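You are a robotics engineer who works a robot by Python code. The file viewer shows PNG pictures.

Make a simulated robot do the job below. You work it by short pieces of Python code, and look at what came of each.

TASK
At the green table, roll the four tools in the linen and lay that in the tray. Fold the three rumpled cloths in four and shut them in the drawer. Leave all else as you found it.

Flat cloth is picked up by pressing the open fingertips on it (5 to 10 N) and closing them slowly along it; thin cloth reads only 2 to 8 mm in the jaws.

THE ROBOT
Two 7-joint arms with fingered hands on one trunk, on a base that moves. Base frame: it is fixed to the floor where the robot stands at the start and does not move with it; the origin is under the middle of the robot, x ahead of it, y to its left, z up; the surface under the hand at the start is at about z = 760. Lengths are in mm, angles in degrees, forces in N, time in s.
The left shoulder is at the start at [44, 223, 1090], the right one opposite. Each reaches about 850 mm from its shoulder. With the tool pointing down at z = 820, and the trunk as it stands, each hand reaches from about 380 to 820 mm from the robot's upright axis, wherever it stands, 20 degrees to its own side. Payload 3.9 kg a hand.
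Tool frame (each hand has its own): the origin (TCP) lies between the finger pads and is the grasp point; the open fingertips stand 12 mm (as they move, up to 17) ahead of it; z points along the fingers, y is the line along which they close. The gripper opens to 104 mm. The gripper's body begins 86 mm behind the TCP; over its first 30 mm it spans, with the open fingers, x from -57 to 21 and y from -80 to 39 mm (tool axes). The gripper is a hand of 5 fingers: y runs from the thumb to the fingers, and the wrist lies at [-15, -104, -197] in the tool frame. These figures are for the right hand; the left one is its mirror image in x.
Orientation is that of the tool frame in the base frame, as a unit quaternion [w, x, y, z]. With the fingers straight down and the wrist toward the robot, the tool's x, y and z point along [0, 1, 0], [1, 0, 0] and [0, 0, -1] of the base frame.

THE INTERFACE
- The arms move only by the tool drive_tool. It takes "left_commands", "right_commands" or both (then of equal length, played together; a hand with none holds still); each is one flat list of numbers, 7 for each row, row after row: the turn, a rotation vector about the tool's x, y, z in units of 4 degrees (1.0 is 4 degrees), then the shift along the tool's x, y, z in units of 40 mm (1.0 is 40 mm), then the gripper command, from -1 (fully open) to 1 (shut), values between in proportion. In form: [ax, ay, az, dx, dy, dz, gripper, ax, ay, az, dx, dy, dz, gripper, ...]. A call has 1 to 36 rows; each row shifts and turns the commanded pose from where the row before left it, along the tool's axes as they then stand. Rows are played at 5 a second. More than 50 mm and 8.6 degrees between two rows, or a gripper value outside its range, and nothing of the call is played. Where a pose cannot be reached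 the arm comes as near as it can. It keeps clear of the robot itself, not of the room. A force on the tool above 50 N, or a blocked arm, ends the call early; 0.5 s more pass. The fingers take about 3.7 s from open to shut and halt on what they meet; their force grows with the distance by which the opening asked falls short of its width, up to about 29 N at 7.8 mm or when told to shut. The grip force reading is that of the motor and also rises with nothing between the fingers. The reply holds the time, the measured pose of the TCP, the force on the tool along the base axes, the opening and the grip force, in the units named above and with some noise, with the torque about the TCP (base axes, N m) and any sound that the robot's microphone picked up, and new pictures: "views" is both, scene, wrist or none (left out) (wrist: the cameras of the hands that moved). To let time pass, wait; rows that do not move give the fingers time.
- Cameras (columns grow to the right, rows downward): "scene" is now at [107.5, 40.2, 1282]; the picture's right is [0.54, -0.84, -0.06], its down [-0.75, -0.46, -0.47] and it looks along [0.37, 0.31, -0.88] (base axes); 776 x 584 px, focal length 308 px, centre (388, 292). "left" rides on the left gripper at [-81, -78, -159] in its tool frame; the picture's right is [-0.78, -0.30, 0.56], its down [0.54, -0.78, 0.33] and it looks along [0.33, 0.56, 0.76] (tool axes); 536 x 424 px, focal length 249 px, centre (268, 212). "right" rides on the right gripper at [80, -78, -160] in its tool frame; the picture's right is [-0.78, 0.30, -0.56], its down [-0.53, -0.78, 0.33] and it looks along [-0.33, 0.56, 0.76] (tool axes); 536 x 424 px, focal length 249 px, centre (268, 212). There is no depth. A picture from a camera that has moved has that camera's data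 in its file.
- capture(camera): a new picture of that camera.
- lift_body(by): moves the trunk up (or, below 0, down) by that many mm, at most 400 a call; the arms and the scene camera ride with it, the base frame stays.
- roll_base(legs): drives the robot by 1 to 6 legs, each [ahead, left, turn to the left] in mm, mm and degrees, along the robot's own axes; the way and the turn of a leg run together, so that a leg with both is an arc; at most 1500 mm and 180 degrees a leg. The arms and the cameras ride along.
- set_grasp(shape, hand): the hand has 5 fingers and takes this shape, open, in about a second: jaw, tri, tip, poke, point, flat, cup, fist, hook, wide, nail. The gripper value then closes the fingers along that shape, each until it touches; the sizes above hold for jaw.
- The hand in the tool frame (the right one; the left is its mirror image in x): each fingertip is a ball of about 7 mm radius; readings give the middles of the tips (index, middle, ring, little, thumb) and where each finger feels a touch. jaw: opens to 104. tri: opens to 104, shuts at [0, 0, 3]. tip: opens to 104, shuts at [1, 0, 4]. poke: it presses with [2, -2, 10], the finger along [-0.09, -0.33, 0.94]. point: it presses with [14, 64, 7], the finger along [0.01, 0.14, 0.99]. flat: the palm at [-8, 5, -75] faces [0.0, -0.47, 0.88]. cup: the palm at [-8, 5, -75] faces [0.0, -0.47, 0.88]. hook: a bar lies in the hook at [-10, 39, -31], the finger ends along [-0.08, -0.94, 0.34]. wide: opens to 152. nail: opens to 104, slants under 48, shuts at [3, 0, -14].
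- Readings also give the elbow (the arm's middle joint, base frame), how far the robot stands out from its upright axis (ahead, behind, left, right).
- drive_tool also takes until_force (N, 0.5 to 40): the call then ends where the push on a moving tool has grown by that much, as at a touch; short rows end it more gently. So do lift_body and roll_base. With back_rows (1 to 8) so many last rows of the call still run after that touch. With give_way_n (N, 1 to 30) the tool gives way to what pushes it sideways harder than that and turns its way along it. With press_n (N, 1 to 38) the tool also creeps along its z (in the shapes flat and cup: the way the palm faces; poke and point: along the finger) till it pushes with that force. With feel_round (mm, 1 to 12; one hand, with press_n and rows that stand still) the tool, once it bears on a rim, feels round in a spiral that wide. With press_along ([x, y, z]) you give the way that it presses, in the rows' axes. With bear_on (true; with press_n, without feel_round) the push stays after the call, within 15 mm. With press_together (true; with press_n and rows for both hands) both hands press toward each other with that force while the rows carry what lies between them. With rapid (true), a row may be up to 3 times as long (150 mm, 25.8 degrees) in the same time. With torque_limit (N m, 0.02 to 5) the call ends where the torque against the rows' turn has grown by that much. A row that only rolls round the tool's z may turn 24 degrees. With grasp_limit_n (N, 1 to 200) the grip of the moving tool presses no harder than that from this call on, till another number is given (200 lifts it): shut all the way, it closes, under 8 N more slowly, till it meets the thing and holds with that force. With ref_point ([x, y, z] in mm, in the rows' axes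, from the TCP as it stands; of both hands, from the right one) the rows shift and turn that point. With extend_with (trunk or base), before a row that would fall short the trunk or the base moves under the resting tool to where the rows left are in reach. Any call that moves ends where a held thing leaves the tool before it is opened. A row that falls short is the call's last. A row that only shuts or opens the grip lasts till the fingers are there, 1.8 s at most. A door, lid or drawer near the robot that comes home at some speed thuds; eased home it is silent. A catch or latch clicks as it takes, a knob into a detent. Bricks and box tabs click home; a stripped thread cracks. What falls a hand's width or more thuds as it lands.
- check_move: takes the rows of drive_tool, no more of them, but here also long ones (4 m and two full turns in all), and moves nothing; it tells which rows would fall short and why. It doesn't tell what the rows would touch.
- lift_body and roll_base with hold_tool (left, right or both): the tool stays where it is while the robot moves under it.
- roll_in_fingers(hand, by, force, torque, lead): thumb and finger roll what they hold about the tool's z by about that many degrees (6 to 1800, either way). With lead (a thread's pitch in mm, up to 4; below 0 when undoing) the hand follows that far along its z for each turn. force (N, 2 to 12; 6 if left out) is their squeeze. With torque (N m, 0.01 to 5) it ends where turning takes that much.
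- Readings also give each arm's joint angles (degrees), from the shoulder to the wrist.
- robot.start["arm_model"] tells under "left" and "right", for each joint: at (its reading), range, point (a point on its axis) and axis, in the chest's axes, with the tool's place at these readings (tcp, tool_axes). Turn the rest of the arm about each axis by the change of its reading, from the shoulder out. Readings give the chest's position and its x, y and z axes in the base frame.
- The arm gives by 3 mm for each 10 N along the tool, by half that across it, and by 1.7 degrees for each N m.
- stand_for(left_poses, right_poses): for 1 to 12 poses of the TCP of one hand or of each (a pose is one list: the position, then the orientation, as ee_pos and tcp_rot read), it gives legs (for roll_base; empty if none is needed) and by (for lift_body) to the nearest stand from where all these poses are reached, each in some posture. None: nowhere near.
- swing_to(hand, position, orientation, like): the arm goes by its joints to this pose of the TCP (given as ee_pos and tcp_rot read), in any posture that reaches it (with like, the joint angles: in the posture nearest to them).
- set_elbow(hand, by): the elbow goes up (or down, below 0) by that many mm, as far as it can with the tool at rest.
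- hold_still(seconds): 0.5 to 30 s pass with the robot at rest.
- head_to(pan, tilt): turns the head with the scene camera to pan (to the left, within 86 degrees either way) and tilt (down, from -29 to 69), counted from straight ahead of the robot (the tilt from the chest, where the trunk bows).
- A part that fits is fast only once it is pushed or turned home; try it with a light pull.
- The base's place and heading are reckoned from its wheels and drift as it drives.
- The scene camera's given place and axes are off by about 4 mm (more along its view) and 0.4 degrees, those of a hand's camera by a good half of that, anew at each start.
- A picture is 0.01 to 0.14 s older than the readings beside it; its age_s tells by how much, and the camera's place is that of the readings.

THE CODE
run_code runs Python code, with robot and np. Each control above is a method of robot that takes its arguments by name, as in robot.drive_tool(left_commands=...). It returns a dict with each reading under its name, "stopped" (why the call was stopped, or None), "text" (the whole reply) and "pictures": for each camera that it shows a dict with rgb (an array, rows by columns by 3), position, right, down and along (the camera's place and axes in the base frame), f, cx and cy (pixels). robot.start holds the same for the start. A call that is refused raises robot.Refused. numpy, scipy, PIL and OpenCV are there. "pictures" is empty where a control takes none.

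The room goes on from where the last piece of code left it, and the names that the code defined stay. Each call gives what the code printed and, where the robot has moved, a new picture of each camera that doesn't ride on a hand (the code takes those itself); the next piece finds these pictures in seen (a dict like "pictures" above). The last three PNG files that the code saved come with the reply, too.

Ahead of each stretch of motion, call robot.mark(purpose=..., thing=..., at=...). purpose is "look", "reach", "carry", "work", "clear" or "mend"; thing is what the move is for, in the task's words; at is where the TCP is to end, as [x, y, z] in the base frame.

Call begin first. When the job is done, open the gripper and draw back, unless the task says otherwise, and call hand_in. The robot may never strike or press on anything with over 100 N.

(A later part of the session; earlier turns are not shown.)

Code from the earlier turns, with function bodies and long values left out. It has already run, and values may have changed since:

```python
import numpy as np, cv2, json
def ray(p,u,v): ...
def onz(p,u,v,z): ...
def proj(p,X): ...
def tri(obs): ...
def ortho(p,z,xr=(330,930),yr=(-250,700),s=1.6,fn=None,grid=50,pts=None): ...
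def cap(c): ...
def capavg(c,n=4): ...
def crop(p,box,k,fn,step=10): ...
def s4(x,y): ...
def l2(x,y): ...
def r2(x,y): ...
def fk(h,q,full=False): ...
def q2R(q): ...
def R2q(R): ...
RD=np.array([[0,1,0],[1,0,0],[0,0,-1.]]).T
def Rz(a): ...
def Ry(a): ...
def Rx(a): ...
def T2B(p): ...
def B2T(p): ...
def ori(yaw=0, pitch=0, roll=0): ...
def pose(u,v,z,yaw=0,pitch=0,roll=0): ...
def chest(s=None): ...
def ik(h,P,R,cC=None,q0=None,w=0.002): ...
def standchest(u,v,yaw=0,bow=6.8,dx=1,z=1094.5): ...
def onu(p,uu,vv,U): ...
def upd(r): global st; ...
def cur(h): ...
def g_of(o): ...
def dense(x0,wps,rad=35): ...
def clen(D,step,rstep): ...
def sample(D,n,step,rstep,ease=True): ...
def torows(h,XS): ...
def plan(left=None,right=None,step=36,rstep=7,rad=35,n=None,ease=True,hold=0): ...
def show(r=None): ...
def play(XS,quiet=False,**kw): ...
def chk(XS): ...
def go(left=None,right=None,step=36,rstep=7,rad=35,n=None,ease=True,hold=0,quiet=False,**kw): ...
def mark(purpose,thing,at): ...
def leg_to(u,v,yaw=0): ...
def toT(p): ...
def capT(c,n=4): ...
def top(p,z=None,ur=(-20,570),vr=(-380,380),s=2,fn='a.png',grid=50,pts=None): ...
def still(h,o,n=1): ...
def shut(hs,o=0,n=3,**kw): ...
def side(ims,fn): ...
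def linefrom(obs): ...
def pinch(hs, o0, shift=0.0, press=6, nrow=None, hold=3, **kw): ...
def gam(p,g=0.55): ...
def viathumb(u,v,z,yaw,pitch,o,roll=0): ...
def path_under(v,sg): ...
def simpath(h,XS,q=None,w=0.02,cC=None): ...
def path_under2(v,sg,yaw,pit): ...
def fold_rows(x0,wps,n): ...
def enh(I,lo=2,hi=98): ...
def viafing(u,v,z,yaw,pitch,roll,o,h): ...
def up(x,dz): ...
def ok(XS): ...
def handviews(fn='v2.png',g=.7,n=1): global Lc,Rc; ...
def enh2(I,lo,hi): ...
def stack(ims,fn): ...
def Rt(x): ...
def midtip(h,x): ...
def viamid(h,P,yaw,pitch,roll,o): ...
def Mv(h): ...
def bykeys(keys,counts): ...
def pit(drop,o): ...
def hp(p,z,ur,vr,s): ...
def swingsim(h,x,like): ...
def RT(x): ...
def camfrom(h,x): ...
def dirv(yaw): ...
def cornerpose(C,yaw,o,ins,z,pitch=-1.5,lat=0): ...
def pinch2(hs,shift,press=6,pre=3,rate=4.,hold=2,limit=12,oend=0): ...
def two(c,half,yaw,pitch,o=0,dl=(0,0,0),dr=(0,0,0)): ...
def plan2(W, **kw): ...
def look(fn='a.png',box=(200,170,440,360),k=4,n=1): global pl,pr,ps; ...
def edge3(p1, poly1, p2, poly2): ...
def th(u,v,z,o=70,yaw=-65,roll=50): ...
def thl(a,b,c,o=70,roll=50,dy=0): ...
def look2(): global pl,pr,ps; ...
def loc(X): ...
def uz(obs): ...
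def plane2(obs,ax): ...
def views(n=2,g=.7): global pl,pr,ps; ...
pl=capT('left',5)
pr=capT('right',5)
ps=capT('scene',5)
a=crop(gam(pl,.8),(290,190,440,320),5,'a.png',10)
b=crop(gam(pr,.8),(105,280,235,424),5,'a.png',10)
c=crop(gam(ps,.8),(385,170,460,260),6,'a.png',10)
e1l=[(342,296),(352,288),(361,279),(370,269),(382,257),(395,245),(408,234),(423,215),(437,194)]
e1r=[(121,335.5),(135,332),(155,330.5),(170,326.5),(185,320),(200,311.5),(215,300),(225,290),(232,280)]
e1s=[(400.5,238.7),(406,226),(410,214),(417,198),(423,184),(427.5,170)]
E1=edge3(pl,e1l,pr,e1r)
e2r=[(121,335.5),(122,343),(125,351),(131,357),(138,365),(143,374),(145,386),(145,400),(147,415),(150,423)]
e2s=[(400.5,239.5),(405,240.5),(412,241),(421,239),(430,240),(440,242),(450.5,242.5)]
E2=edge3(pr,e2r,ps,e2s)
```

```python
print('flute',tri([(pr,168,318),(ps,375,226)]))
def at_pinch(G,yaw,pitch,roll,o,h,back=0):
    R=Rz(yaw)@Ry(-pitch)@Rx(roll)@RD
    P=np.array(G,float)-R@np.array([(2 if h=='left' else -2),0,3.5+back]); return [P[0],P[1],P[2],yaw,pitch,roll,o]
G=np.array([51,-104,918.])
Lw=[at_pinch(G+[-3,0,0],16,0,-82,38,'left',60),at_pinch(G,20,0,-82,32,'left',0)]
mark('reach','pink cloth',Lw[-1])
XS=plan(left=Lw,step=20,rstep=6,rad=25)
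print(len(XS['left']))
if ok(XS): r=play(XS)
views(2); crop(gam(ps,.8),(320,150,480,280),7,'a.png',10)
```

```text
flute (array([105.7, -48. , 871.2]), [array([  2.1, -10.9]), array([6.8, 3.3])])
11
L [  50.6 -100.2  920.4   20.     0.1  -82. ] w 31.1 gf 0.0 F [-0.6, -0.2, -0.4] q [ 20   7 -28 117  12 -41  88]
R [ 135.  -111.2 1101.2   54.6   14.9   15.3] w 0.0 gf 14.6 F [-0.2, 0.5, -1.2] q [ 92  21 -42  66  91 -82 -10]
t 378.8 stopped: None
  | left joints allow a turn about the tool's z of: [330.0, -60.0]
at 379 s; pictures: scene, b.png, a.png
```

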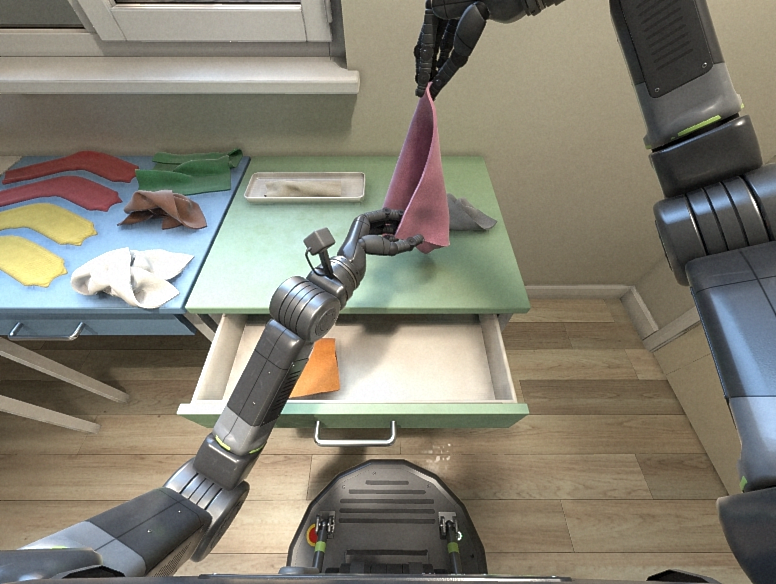

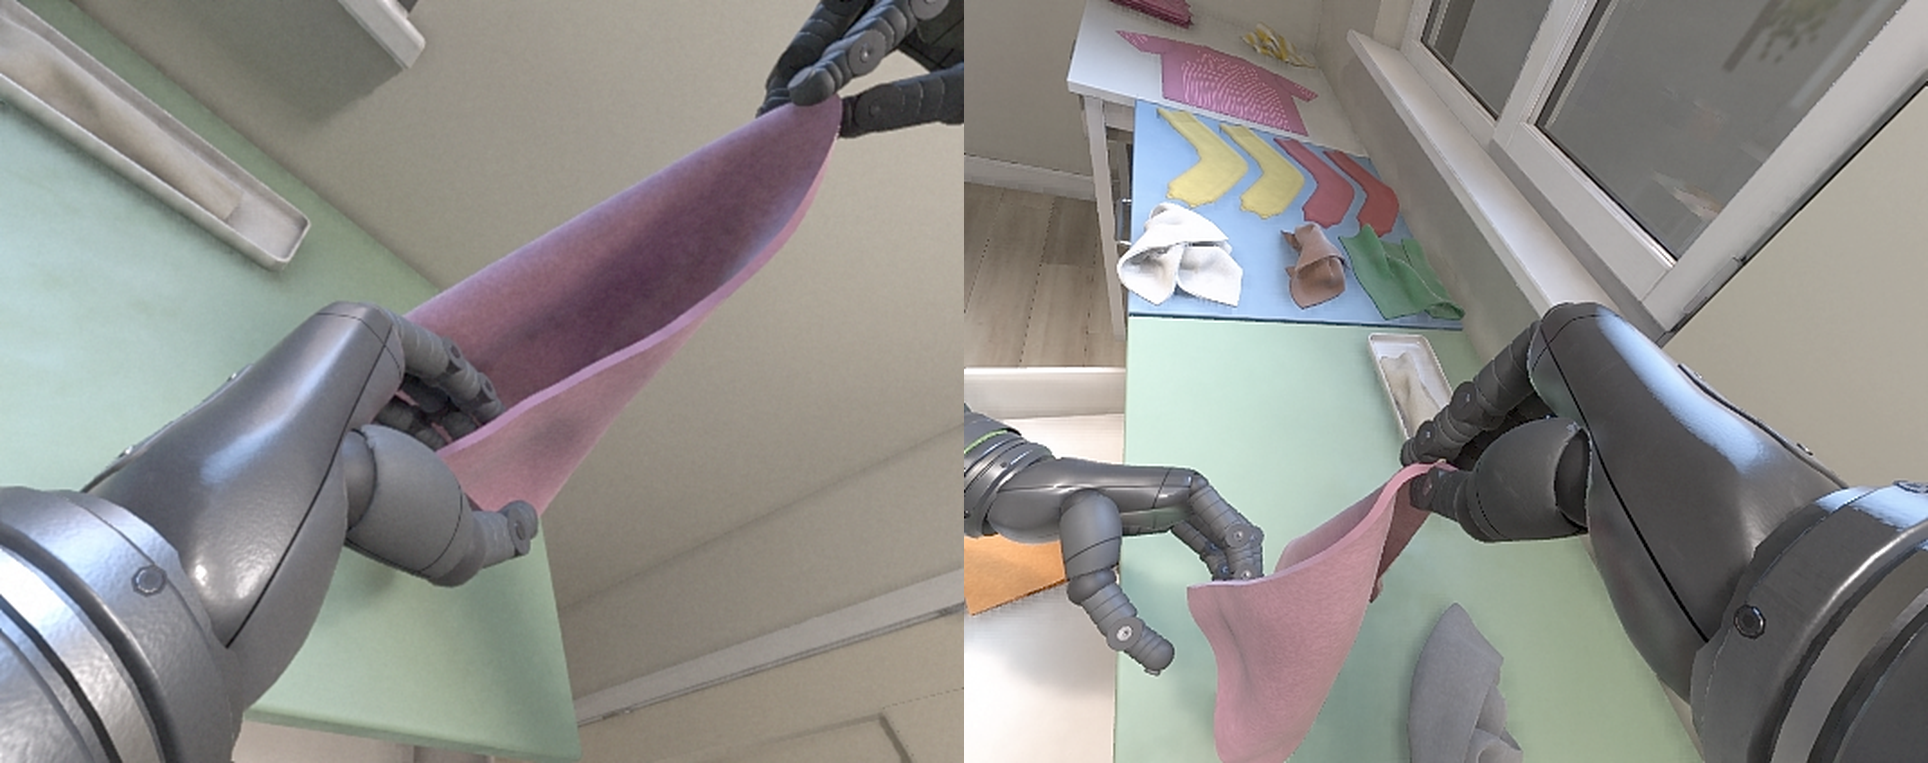

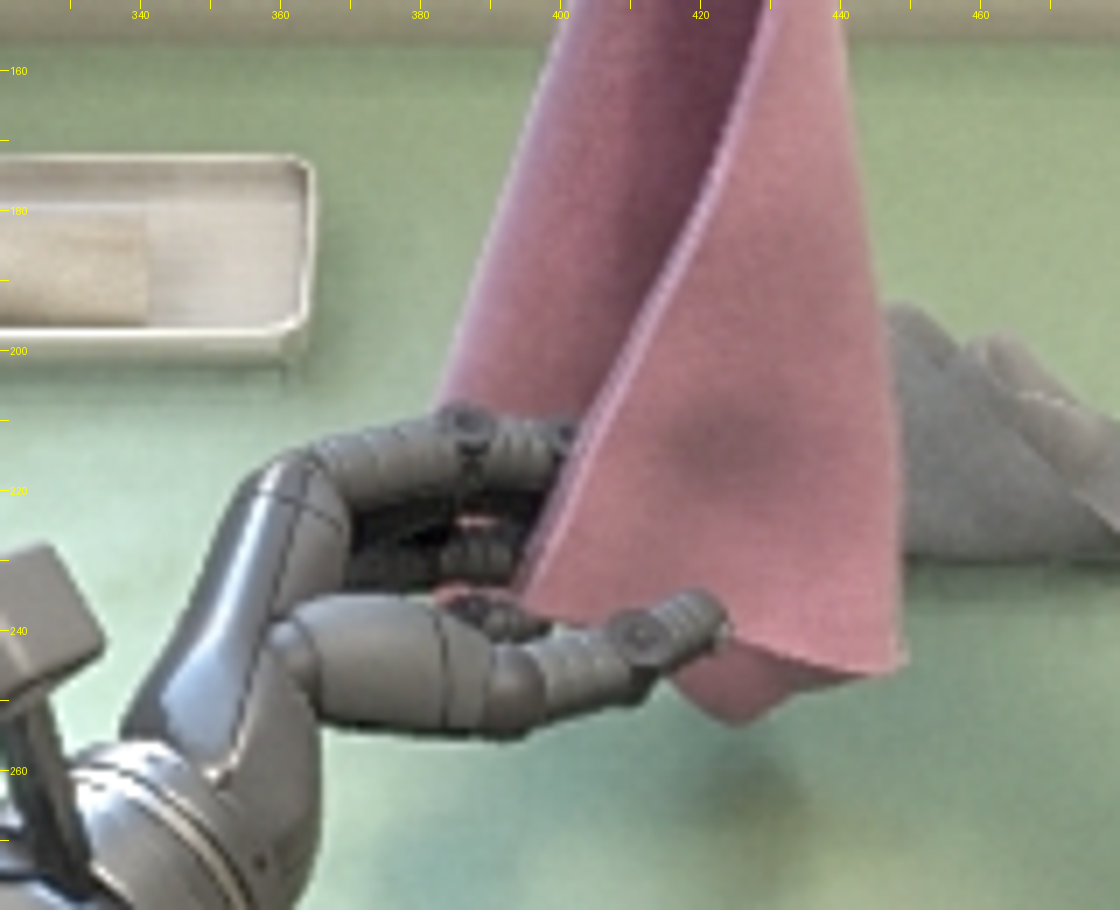

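```python
X,e=tri([(pr,124.5,326.5),(ps,394,236)]); print(X,e)
c=cur('left'); R=RT(c); print('corner in tool',(X-c[:3])@R)
d=X-np.array([42.5,-82.3,909.3]); print(d)
G2=G+d*[1,.6,1]
x1=np.array(at_pinch(G2,20,0,-82,0,'left'))
XS={'left':np.array([c+(x1-c)*min(1,(i+1)/6) for i in range(8)])}
r=play(XS,grasp_limit_n=14); print(r.get('left_touch'))
views(2); crop(gam(ps,.8),(320,150,480,280),7,'a.png',10)
```

```text
[ 47.7 -72.7 909.3] [array([ 0.5, -1.6]), array([0.9, 0.4])]
corner in tool [ 14.7   6.6 -25.1]
[ 5.2  9.6 -0. ]
L [ 54.7 -95.3 920.4  20.    0.1 -82. ] w 0.0 gf 13.9 F [-0.4, 0.0, -0.3] q [ 23  12 -31 117  10 -40  95]
R [ 135.  -111.1 1101.2   54.6   14.9   15.3] w 0.0 gf 13.8 F [-0.3, 0.5, -1.3] q [ 92  21 -42  66  91 -82 -10]
t 381.5 stopped: None
  | left joints allow a turn about the tool's z of: [330.0, -120.0]
None
at 384 s; pictures: scene, b.png, a.png
```

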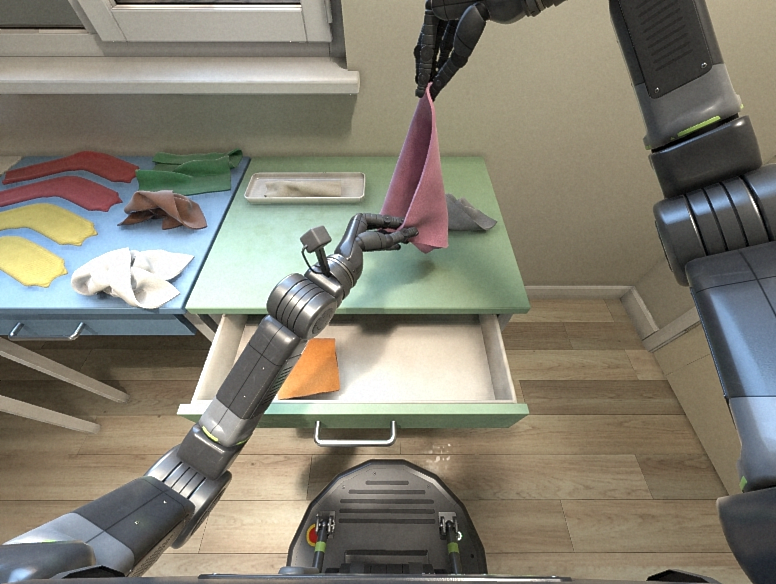

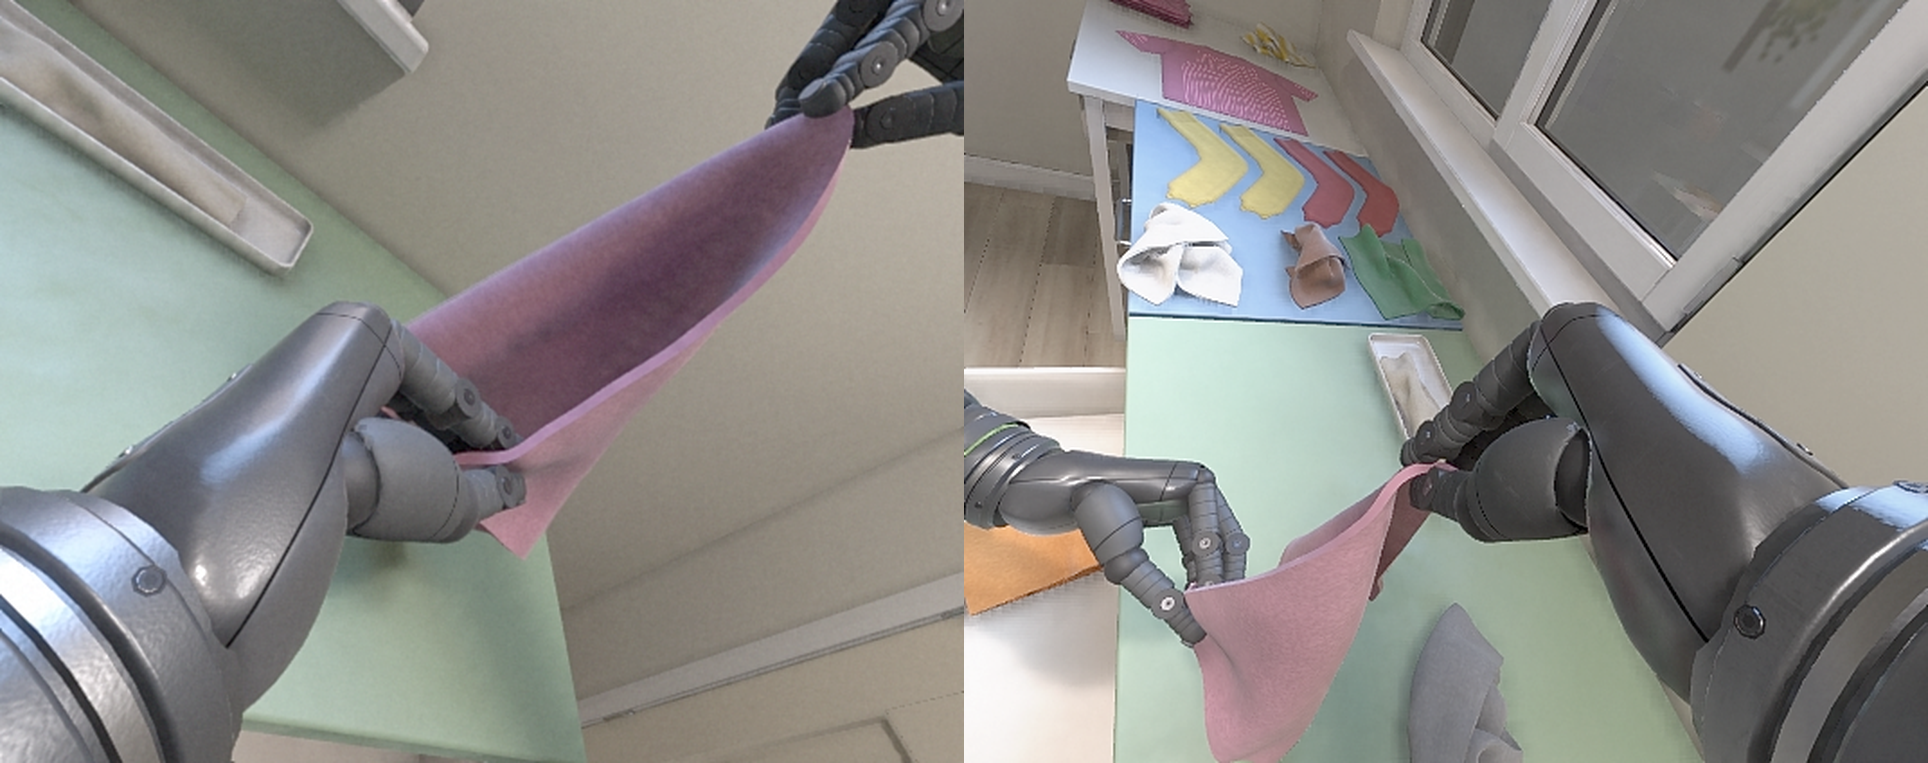

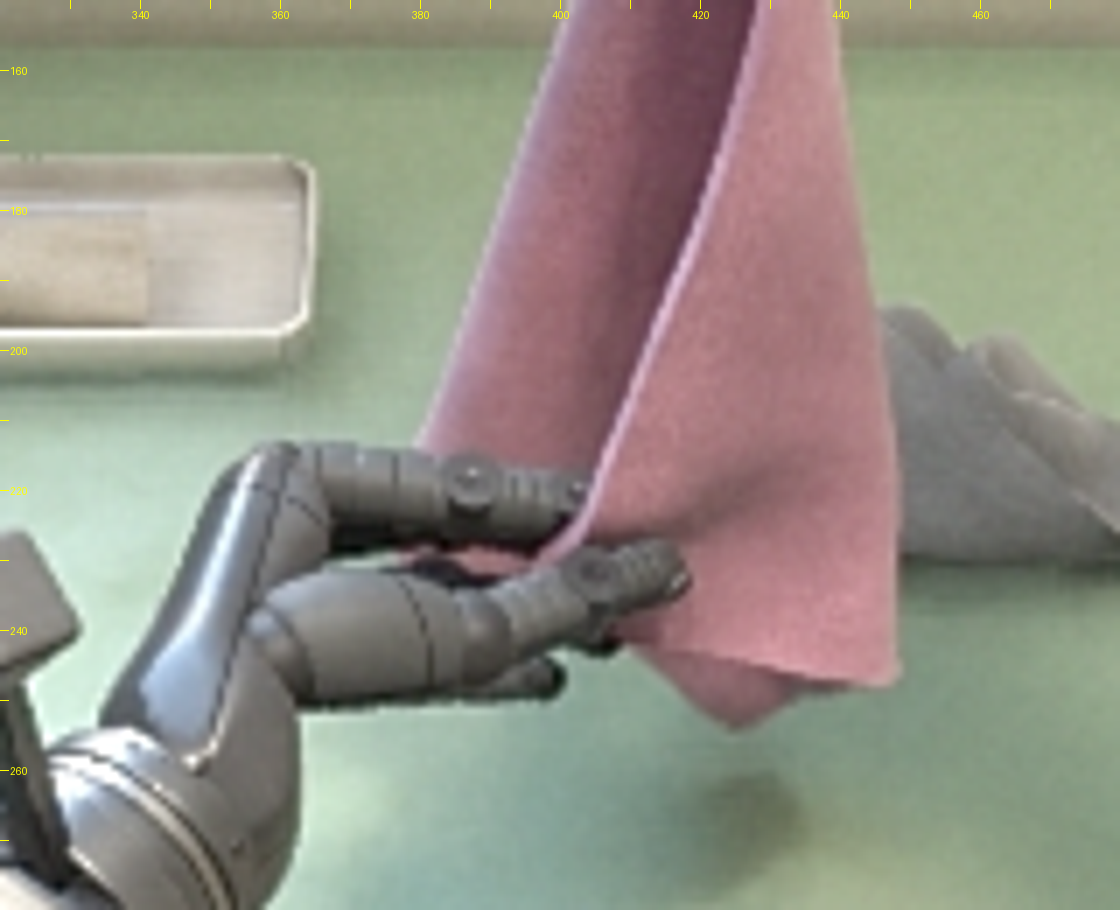

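```python
W=[([62,-8,975,12,6,-58,0],[115,-150,1098,38,17,24,0]),
   ([68,30,1005,4,13,-38,0],[88,-153,1070,20,19,33,0]),
   ([70,48,1012,-5,20,-18,0],[70,-150,1012,5,20,40,0])]
mark('work','pink cloth',W[-1][0])
XS=plan2(W,step=20); print(len(XS['left']), np.linalg.norm(XS['left'][:,:3]-XS['right'][:,:3],axis=1).round(0))
for h in XS:
    for x,(q,e) in list(zip(XS[h],simpath(h,XS[h])))[::4]: print(x.round(0),q,e)
if ok(XS): r=play(XS)
```

```text
20 [195. 190. 186. 184. 184. 187. 191. 192. 192. 191. 192. 193. 193. 194. 193. 193. 194. 196. 197. 198.]
[ 55. -89. 924.  19.   1. -80.   0.] [ 24  14 -31 118  12 -42  95] 0.0
[ 59. -39. 956.  15.   4. -67.   0.] [ 37  27 -31 122  28 -56  89] 0.0
[ 64.   3. 984.  10.   8. -52.   0.] [ 49  35 -31 122  41 -66  79] 0.0
[  68.   28. 1003.    4.   13.  -39.    0.] [ 58  38 -34 121  46 -73  69] 0.0
[  69.   42. 1010.   -2.   18.  -25.    0.] [ 65  39 -38 121  45 -78  61] 0.0
[ 134. -114. 1101.   54.   15.   16.    0.] [ 91  22 -42  67  91 -81  -9] 0.0
[ 122. -136. 1099.   44.   16.   21.    0.] [ 87  28 -40  77  90 -78   3] 0.0
[ 107. -151. 1090.   33.   18.   27.    0.] [ 81  34 -38  89  86 -72  17] 0.0
[  89. -153. 1069.   21.   19.   33.    0.] [ 73  40 -37 103  77 -65  35] 0.0
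[  76. -151. 1032.   10.   20.   38.    0.] [ 63  43 -36 113  63 -59  50] 0.0
L [  70.3   48.8 1011.9   -4.8   20.   -18.3] w 0.0 gf 13.6 F [-0.3, -0.3, -0.4] q [ 68  40 -42 121  43 -80  58]
R [  70.7 -149.  1011.6    5.5   19.9   39.7] w 0.0 gf 14.4 F [-0.1, 0.7, -0.9] q [ 60  46 -39 118  56 -56  59]
t 388.9 stopped: None
  | left joints allow a turn about the tool's z of: [220.0, -110.0] | right joints allow a turn about the tool's z of: [130.0, -200.0]
at 389 s; pictures: scene
```

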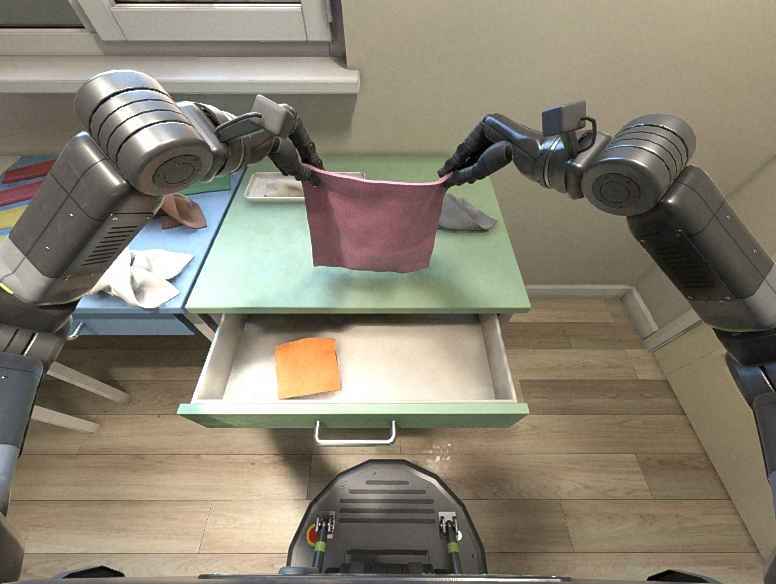

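```python
views(3); crop(gam(ps,.8),(250,80,540,340),4,'a.png',20)
```

```text
at 390 s; pictures: b.png, a.png
```

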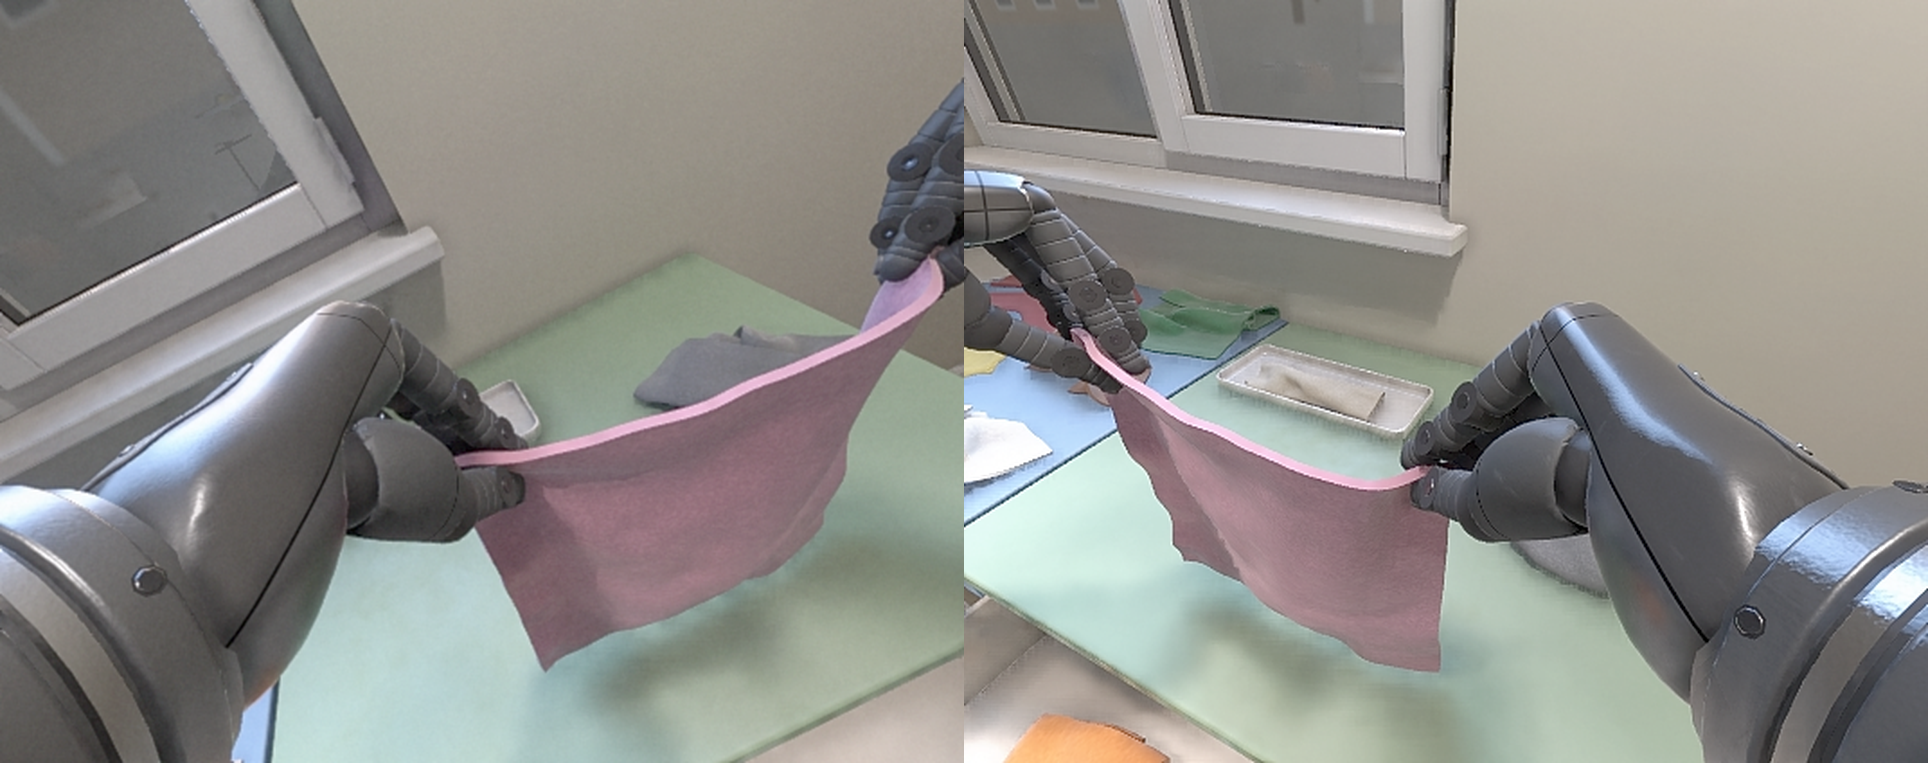

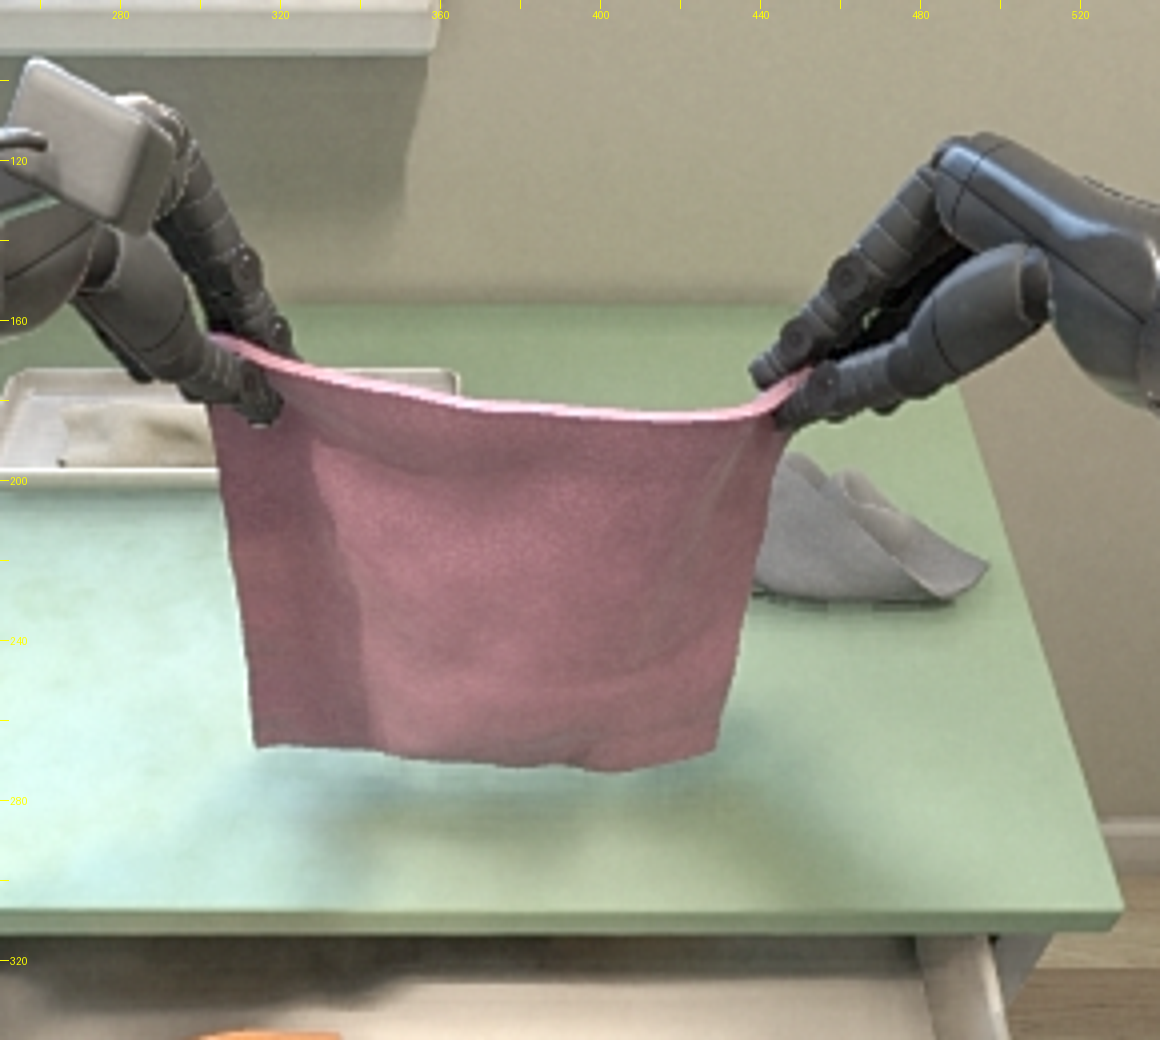

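```python
BL=tri([(pl,304,373),(pr,122,312),(ps,314,266.5)]); BR=tri([(pl,457.5,294),(pr,264.3,373),(ps,429,267)]); print(BL,BR,np.linalg.norm(BL[0]-BR[0]))
a=crop(gam(pl,.7),(456,90,536,210),7,'a.png',10); b=crop(gam(pr,.7),(30,150,130,250),7,'a.png',10); c=crop(gam(ps,.7),(425,150,475,200),10,'a.png',10); side([a,b,c],'a.png')
TL=tri([(pr,60,183.5),(ps,302,164)]); TR=tri([(pl,517,142),(ps,453,171.5)]); print(TL,TR)
for h,X in (('left',TL[0]),('right',TR[0])):
    c=cur(h); print(h,(X-c[:3])@RT(c))
print(np.linalg.norm(TL[0]-BL[0]),np.linalg.norm(TR[0]-BR[0]),np.linalg.norm(TL[0]-TR[0]))
```

```text
(array([ 74.6,  90.9, 792.6]), [array([-1.1, -0.3]), array([-0.7, -1.2]), array([1.4, 1.1])]) (array([  89.1, -147.4,  773.6]), [array([-0.7, -3.3]), array([-0.6,  1.6]), array([-0.9,  0.9])]) 239.44899757255723
(array([  63.3,   61.5, 1032.3]), [array([ 0., -3.]), array([0.6, 2.1])]) (array([  67.7, -155.1, 1015.4]), [array([-0.4, -6.2]), array([-1.2,  3.2])])
left [  4.6  -0.6 -24.6]
right [-1.5 -2.  -7.4]
241.8150892796581 242.84872072808506 217.35744295414906
at 390 s; pictures: a.png
```

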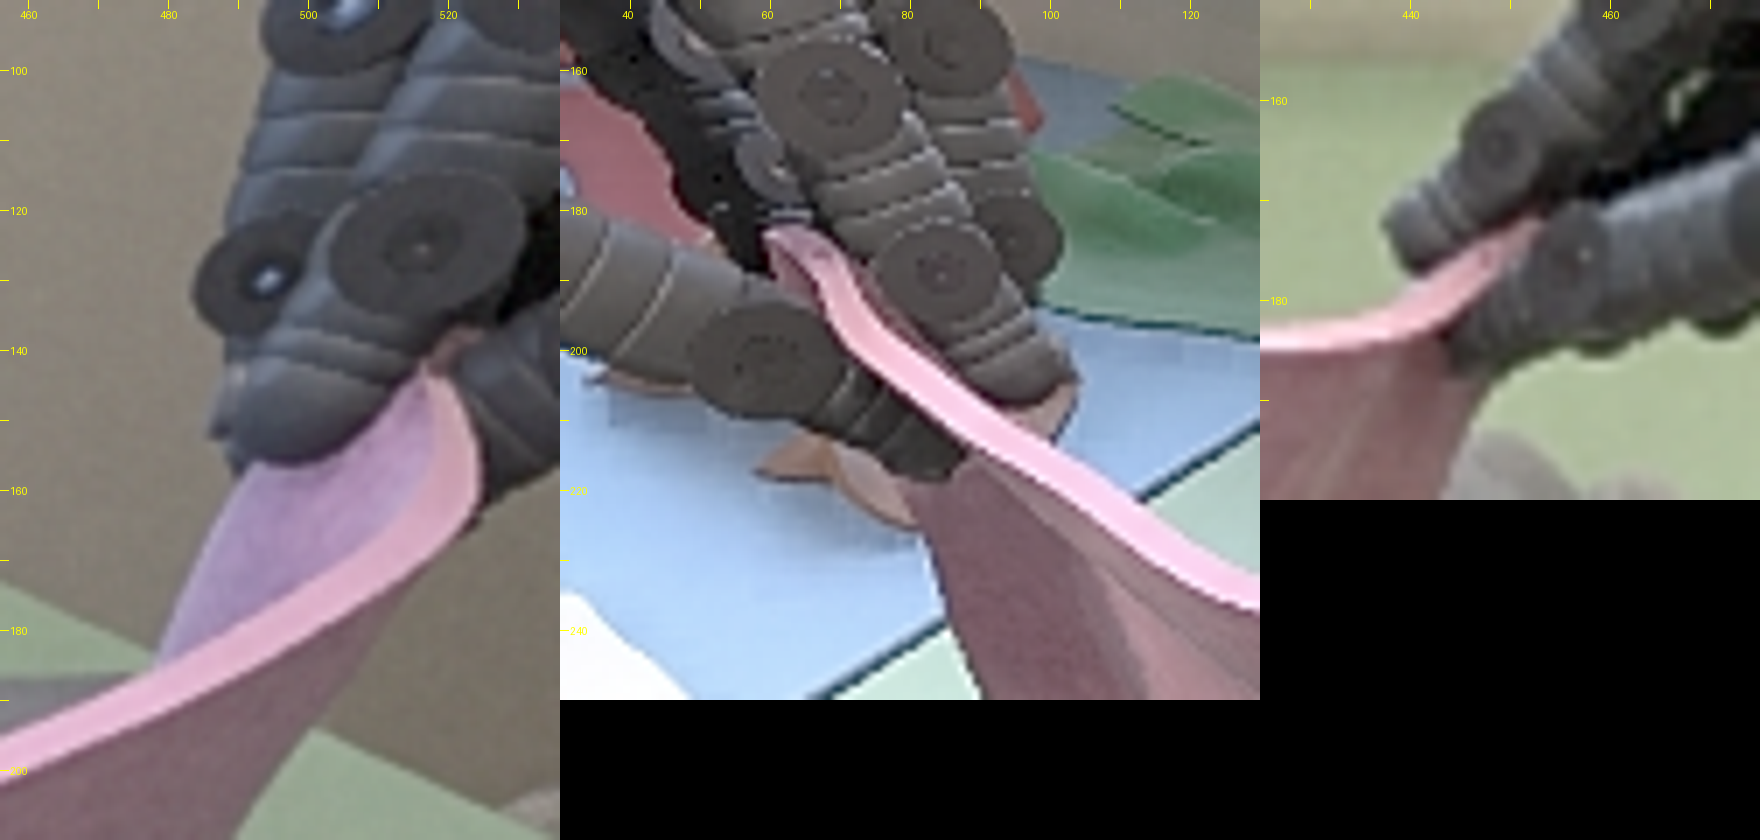

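```python
vc=-22
def PP(u,z,du,dz,oL,oR,half=105.5,o=0):
    return ([u,vc+half-4,z,*oL,o],[u+du,vc-half-4,z+dz,*oR,o])
hl,hr=(-5,20,-18),(3,20,40)
W=[PP(48,1000,-6,17,hl,hr),PP(58,978,-4,17,hl,hr),PP(95,950,0,17,(-4,12,-18),(0,12,40)),PP(160,902,0,16,(-3,8,-18),(0,8,40)),PP(205,870,0,15,(-3,8,-18),(0,8,40))]
mark('work','pink cloth',W[-1][0])
XS=plan2(W,step=17); print(len(XS['left']), np.linalg.norm(XS['left'][:,:3]-XS['right'][:,:3],axis=1).round(0))
if ok(XS): r=play(XS)
views(3); top(gam(ps,.9),763,(0,280),(-200,160),3.5,'a.png',20)
```

```text
17 [200. 205. 210. 212. 212. 212. 212. 212. 212. 212. 212. 212. 212. 212. 212. 212. 212.]
L [204.8  79.2 870.2  -3.    8.1 -17.9] w 0.0 gf 13.4 F [-0.9, -1.1, -0.3] q [ 66  30 -48  82  47 -62  39]
R [ 205.  -131.5  886.1   -0.1    8.5   40.2] w 0.0 gf 13.6 F [0.3, 1.5, -0.6] q [ 63  28 -47  80  57 -48  46]
t 393.9 stopped: None
  | left joints allow a turn about the tool's z of: [80.0, -110.0] | right joints allow a turn about the tool's z of: [110.0, -80.0]
at 394 s; pictures: scene, b.png, a.png
```

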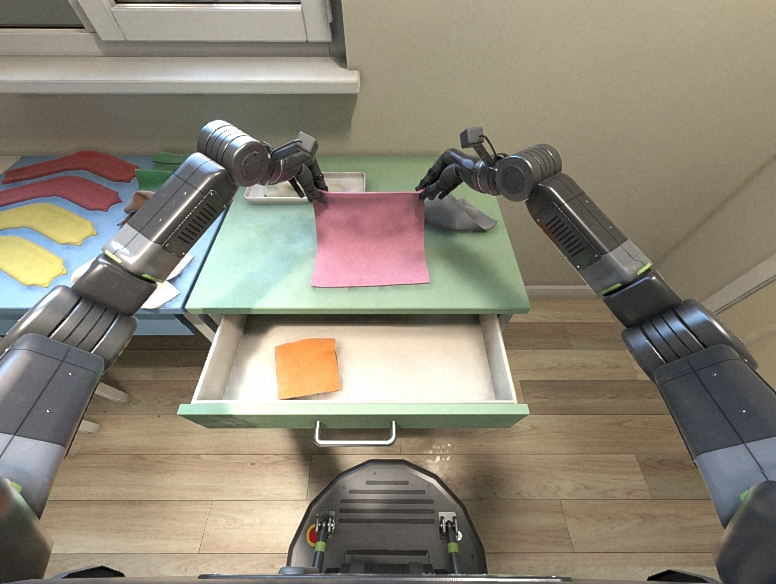

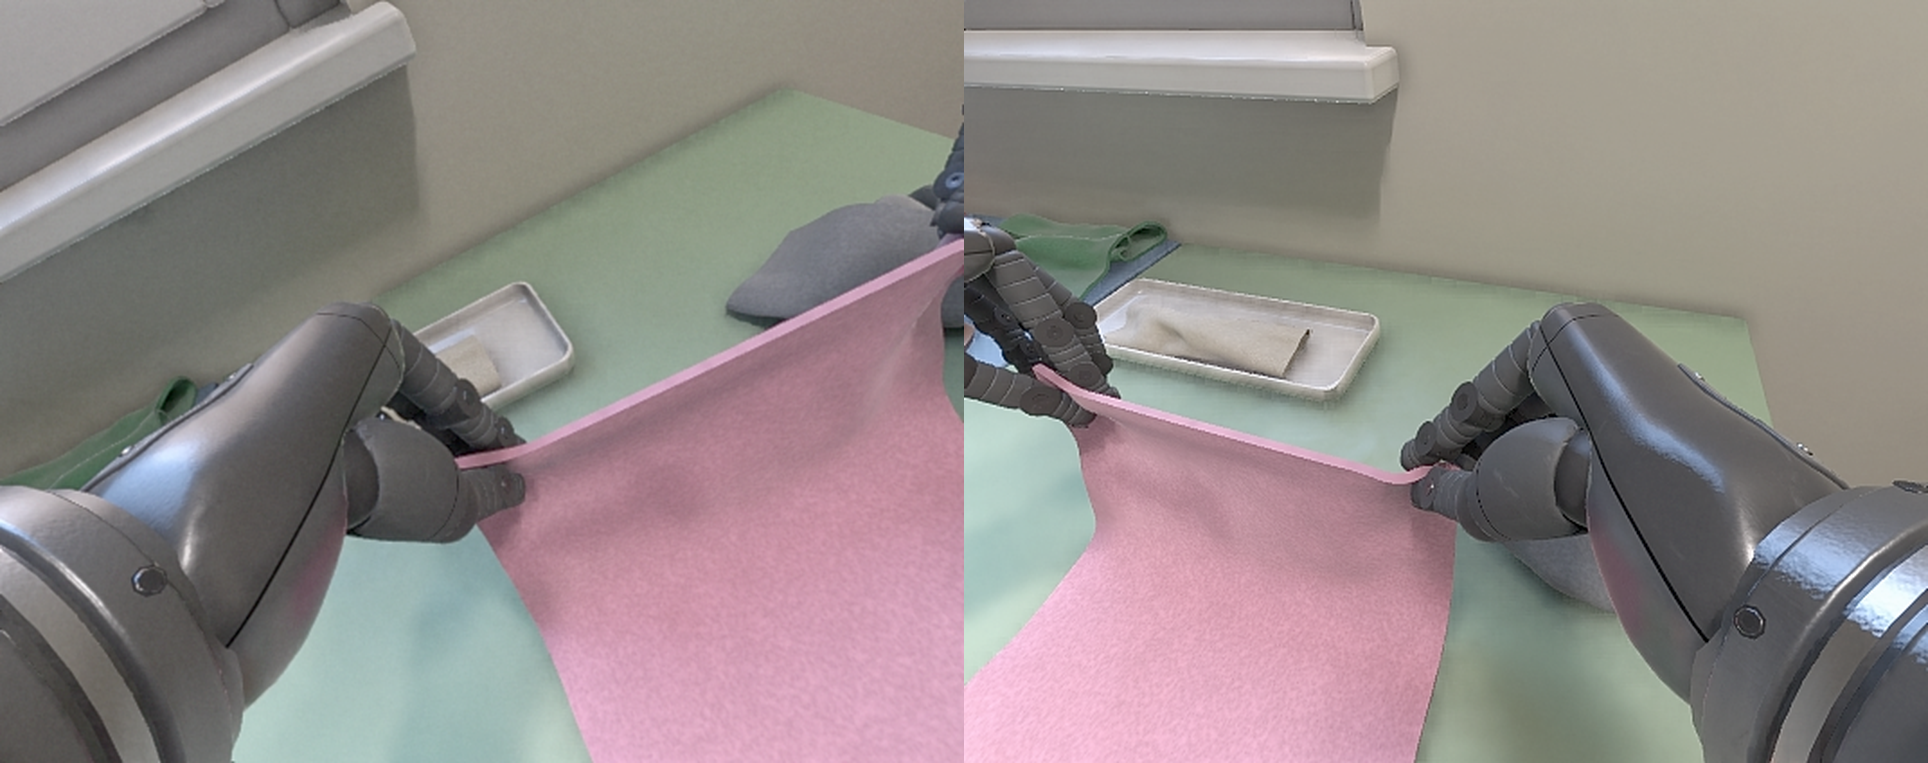

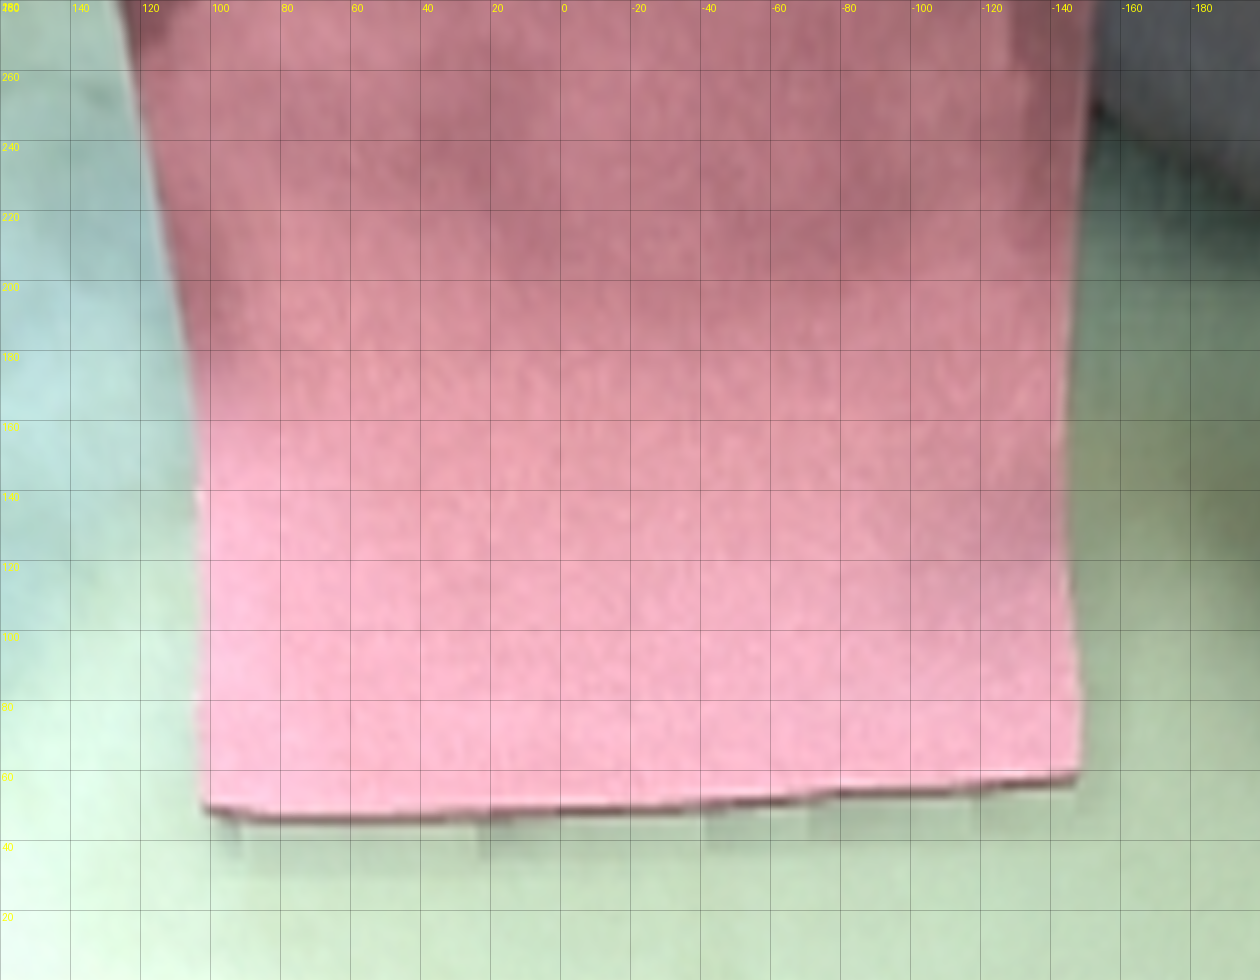

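```python
W=[([168,79,871,-7,22,-14,0],[168,-131,886,10,22,30,0]),
   ([120,80,850,-13,37,-8,0],[114,-131,861,24,37,17,0]),
   ([86,81,815,-18,47,-3,0],[80,-131,820,35,47,6,0]),
   ([68,82,787,-20,52,0,0],[64,-131,787,40,52,0,0])]
mark('work','pink cloth',W[-1][0])
XS=plan2(W,step=17); print(len(XS['left']))
for h in XS:
    for x,(q,e) in list(zip(XS[h],simpath(h,XS[h])))[::5]: print(x.round(0),q,e)
if ok(XS): r=play(XS)
views(3); top(gam(ps,.9),765,(0,240),(-200,160),3.5,'a.png',20)
```

```text
24
[202.  79. 870.  -3.   9. -18.   0.] [ 65  31 -47  83  46 -61  39] 0.0
[173.  79. 870.  -6.  20. -15.   0.] [ 57  37 -47  97  35 -54  44] 0.0
[142.  80. 859. -10.  30. -11.   0.] [ 46  41 -45 107  21 -46  48] 0.0
[111.  80. 840. -14.  40.  -7.   0.] [ 33  42 -40 113   3 -36  51] 0.0
[ 81.  81. 807. -19.  48.  -2.   0.] [ 16  36 -30 113 -16 -23  53] 0.0
[ 202. -131.  886.    1.    9.   39.    0.] [ 63  28 -47  81  57 -47  45] 0.0
[ 173. -131.  886.    9.   20.   31.    0.] [ 59  33 -48  91  50 -42  41] 0.0
[ 138. -131.  872.   18.   30.   23.    0.] [ 52  38 -49 101  42 -34  36] 0.0
[ 105. -131.  850.   27.   40.   14.    0.] [ 42  41 -48 106  31 -24  33] 0.0
[  75. -131.  810.   36.   48.    4.    0.] [ 29  40 -44 106  20  -9  27] 0.0
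L [ 66.4  82.3 786.9 -20.1  51.8  -0.1] w 0.0 gf 13.3 F [-1.1, -3.2, 0.0] q [  9  31 -26 111 -26 -15  55]
R [  61.9 -129.7  786.8   39.2   51.7    0.7] w 0.0 gf 13.6 F [1.1, 3.5, -0.6] q [ 23  37 -41 104  14  -3  25]
t 399.3 stopped: None
  | left joints allow a turn about the tool's z of: [290.0, -50.0] | right joints allow a turn about the tool's z of: [50.0, -270.0]
at 399 s; pictures: scene, b.png, a.png
```

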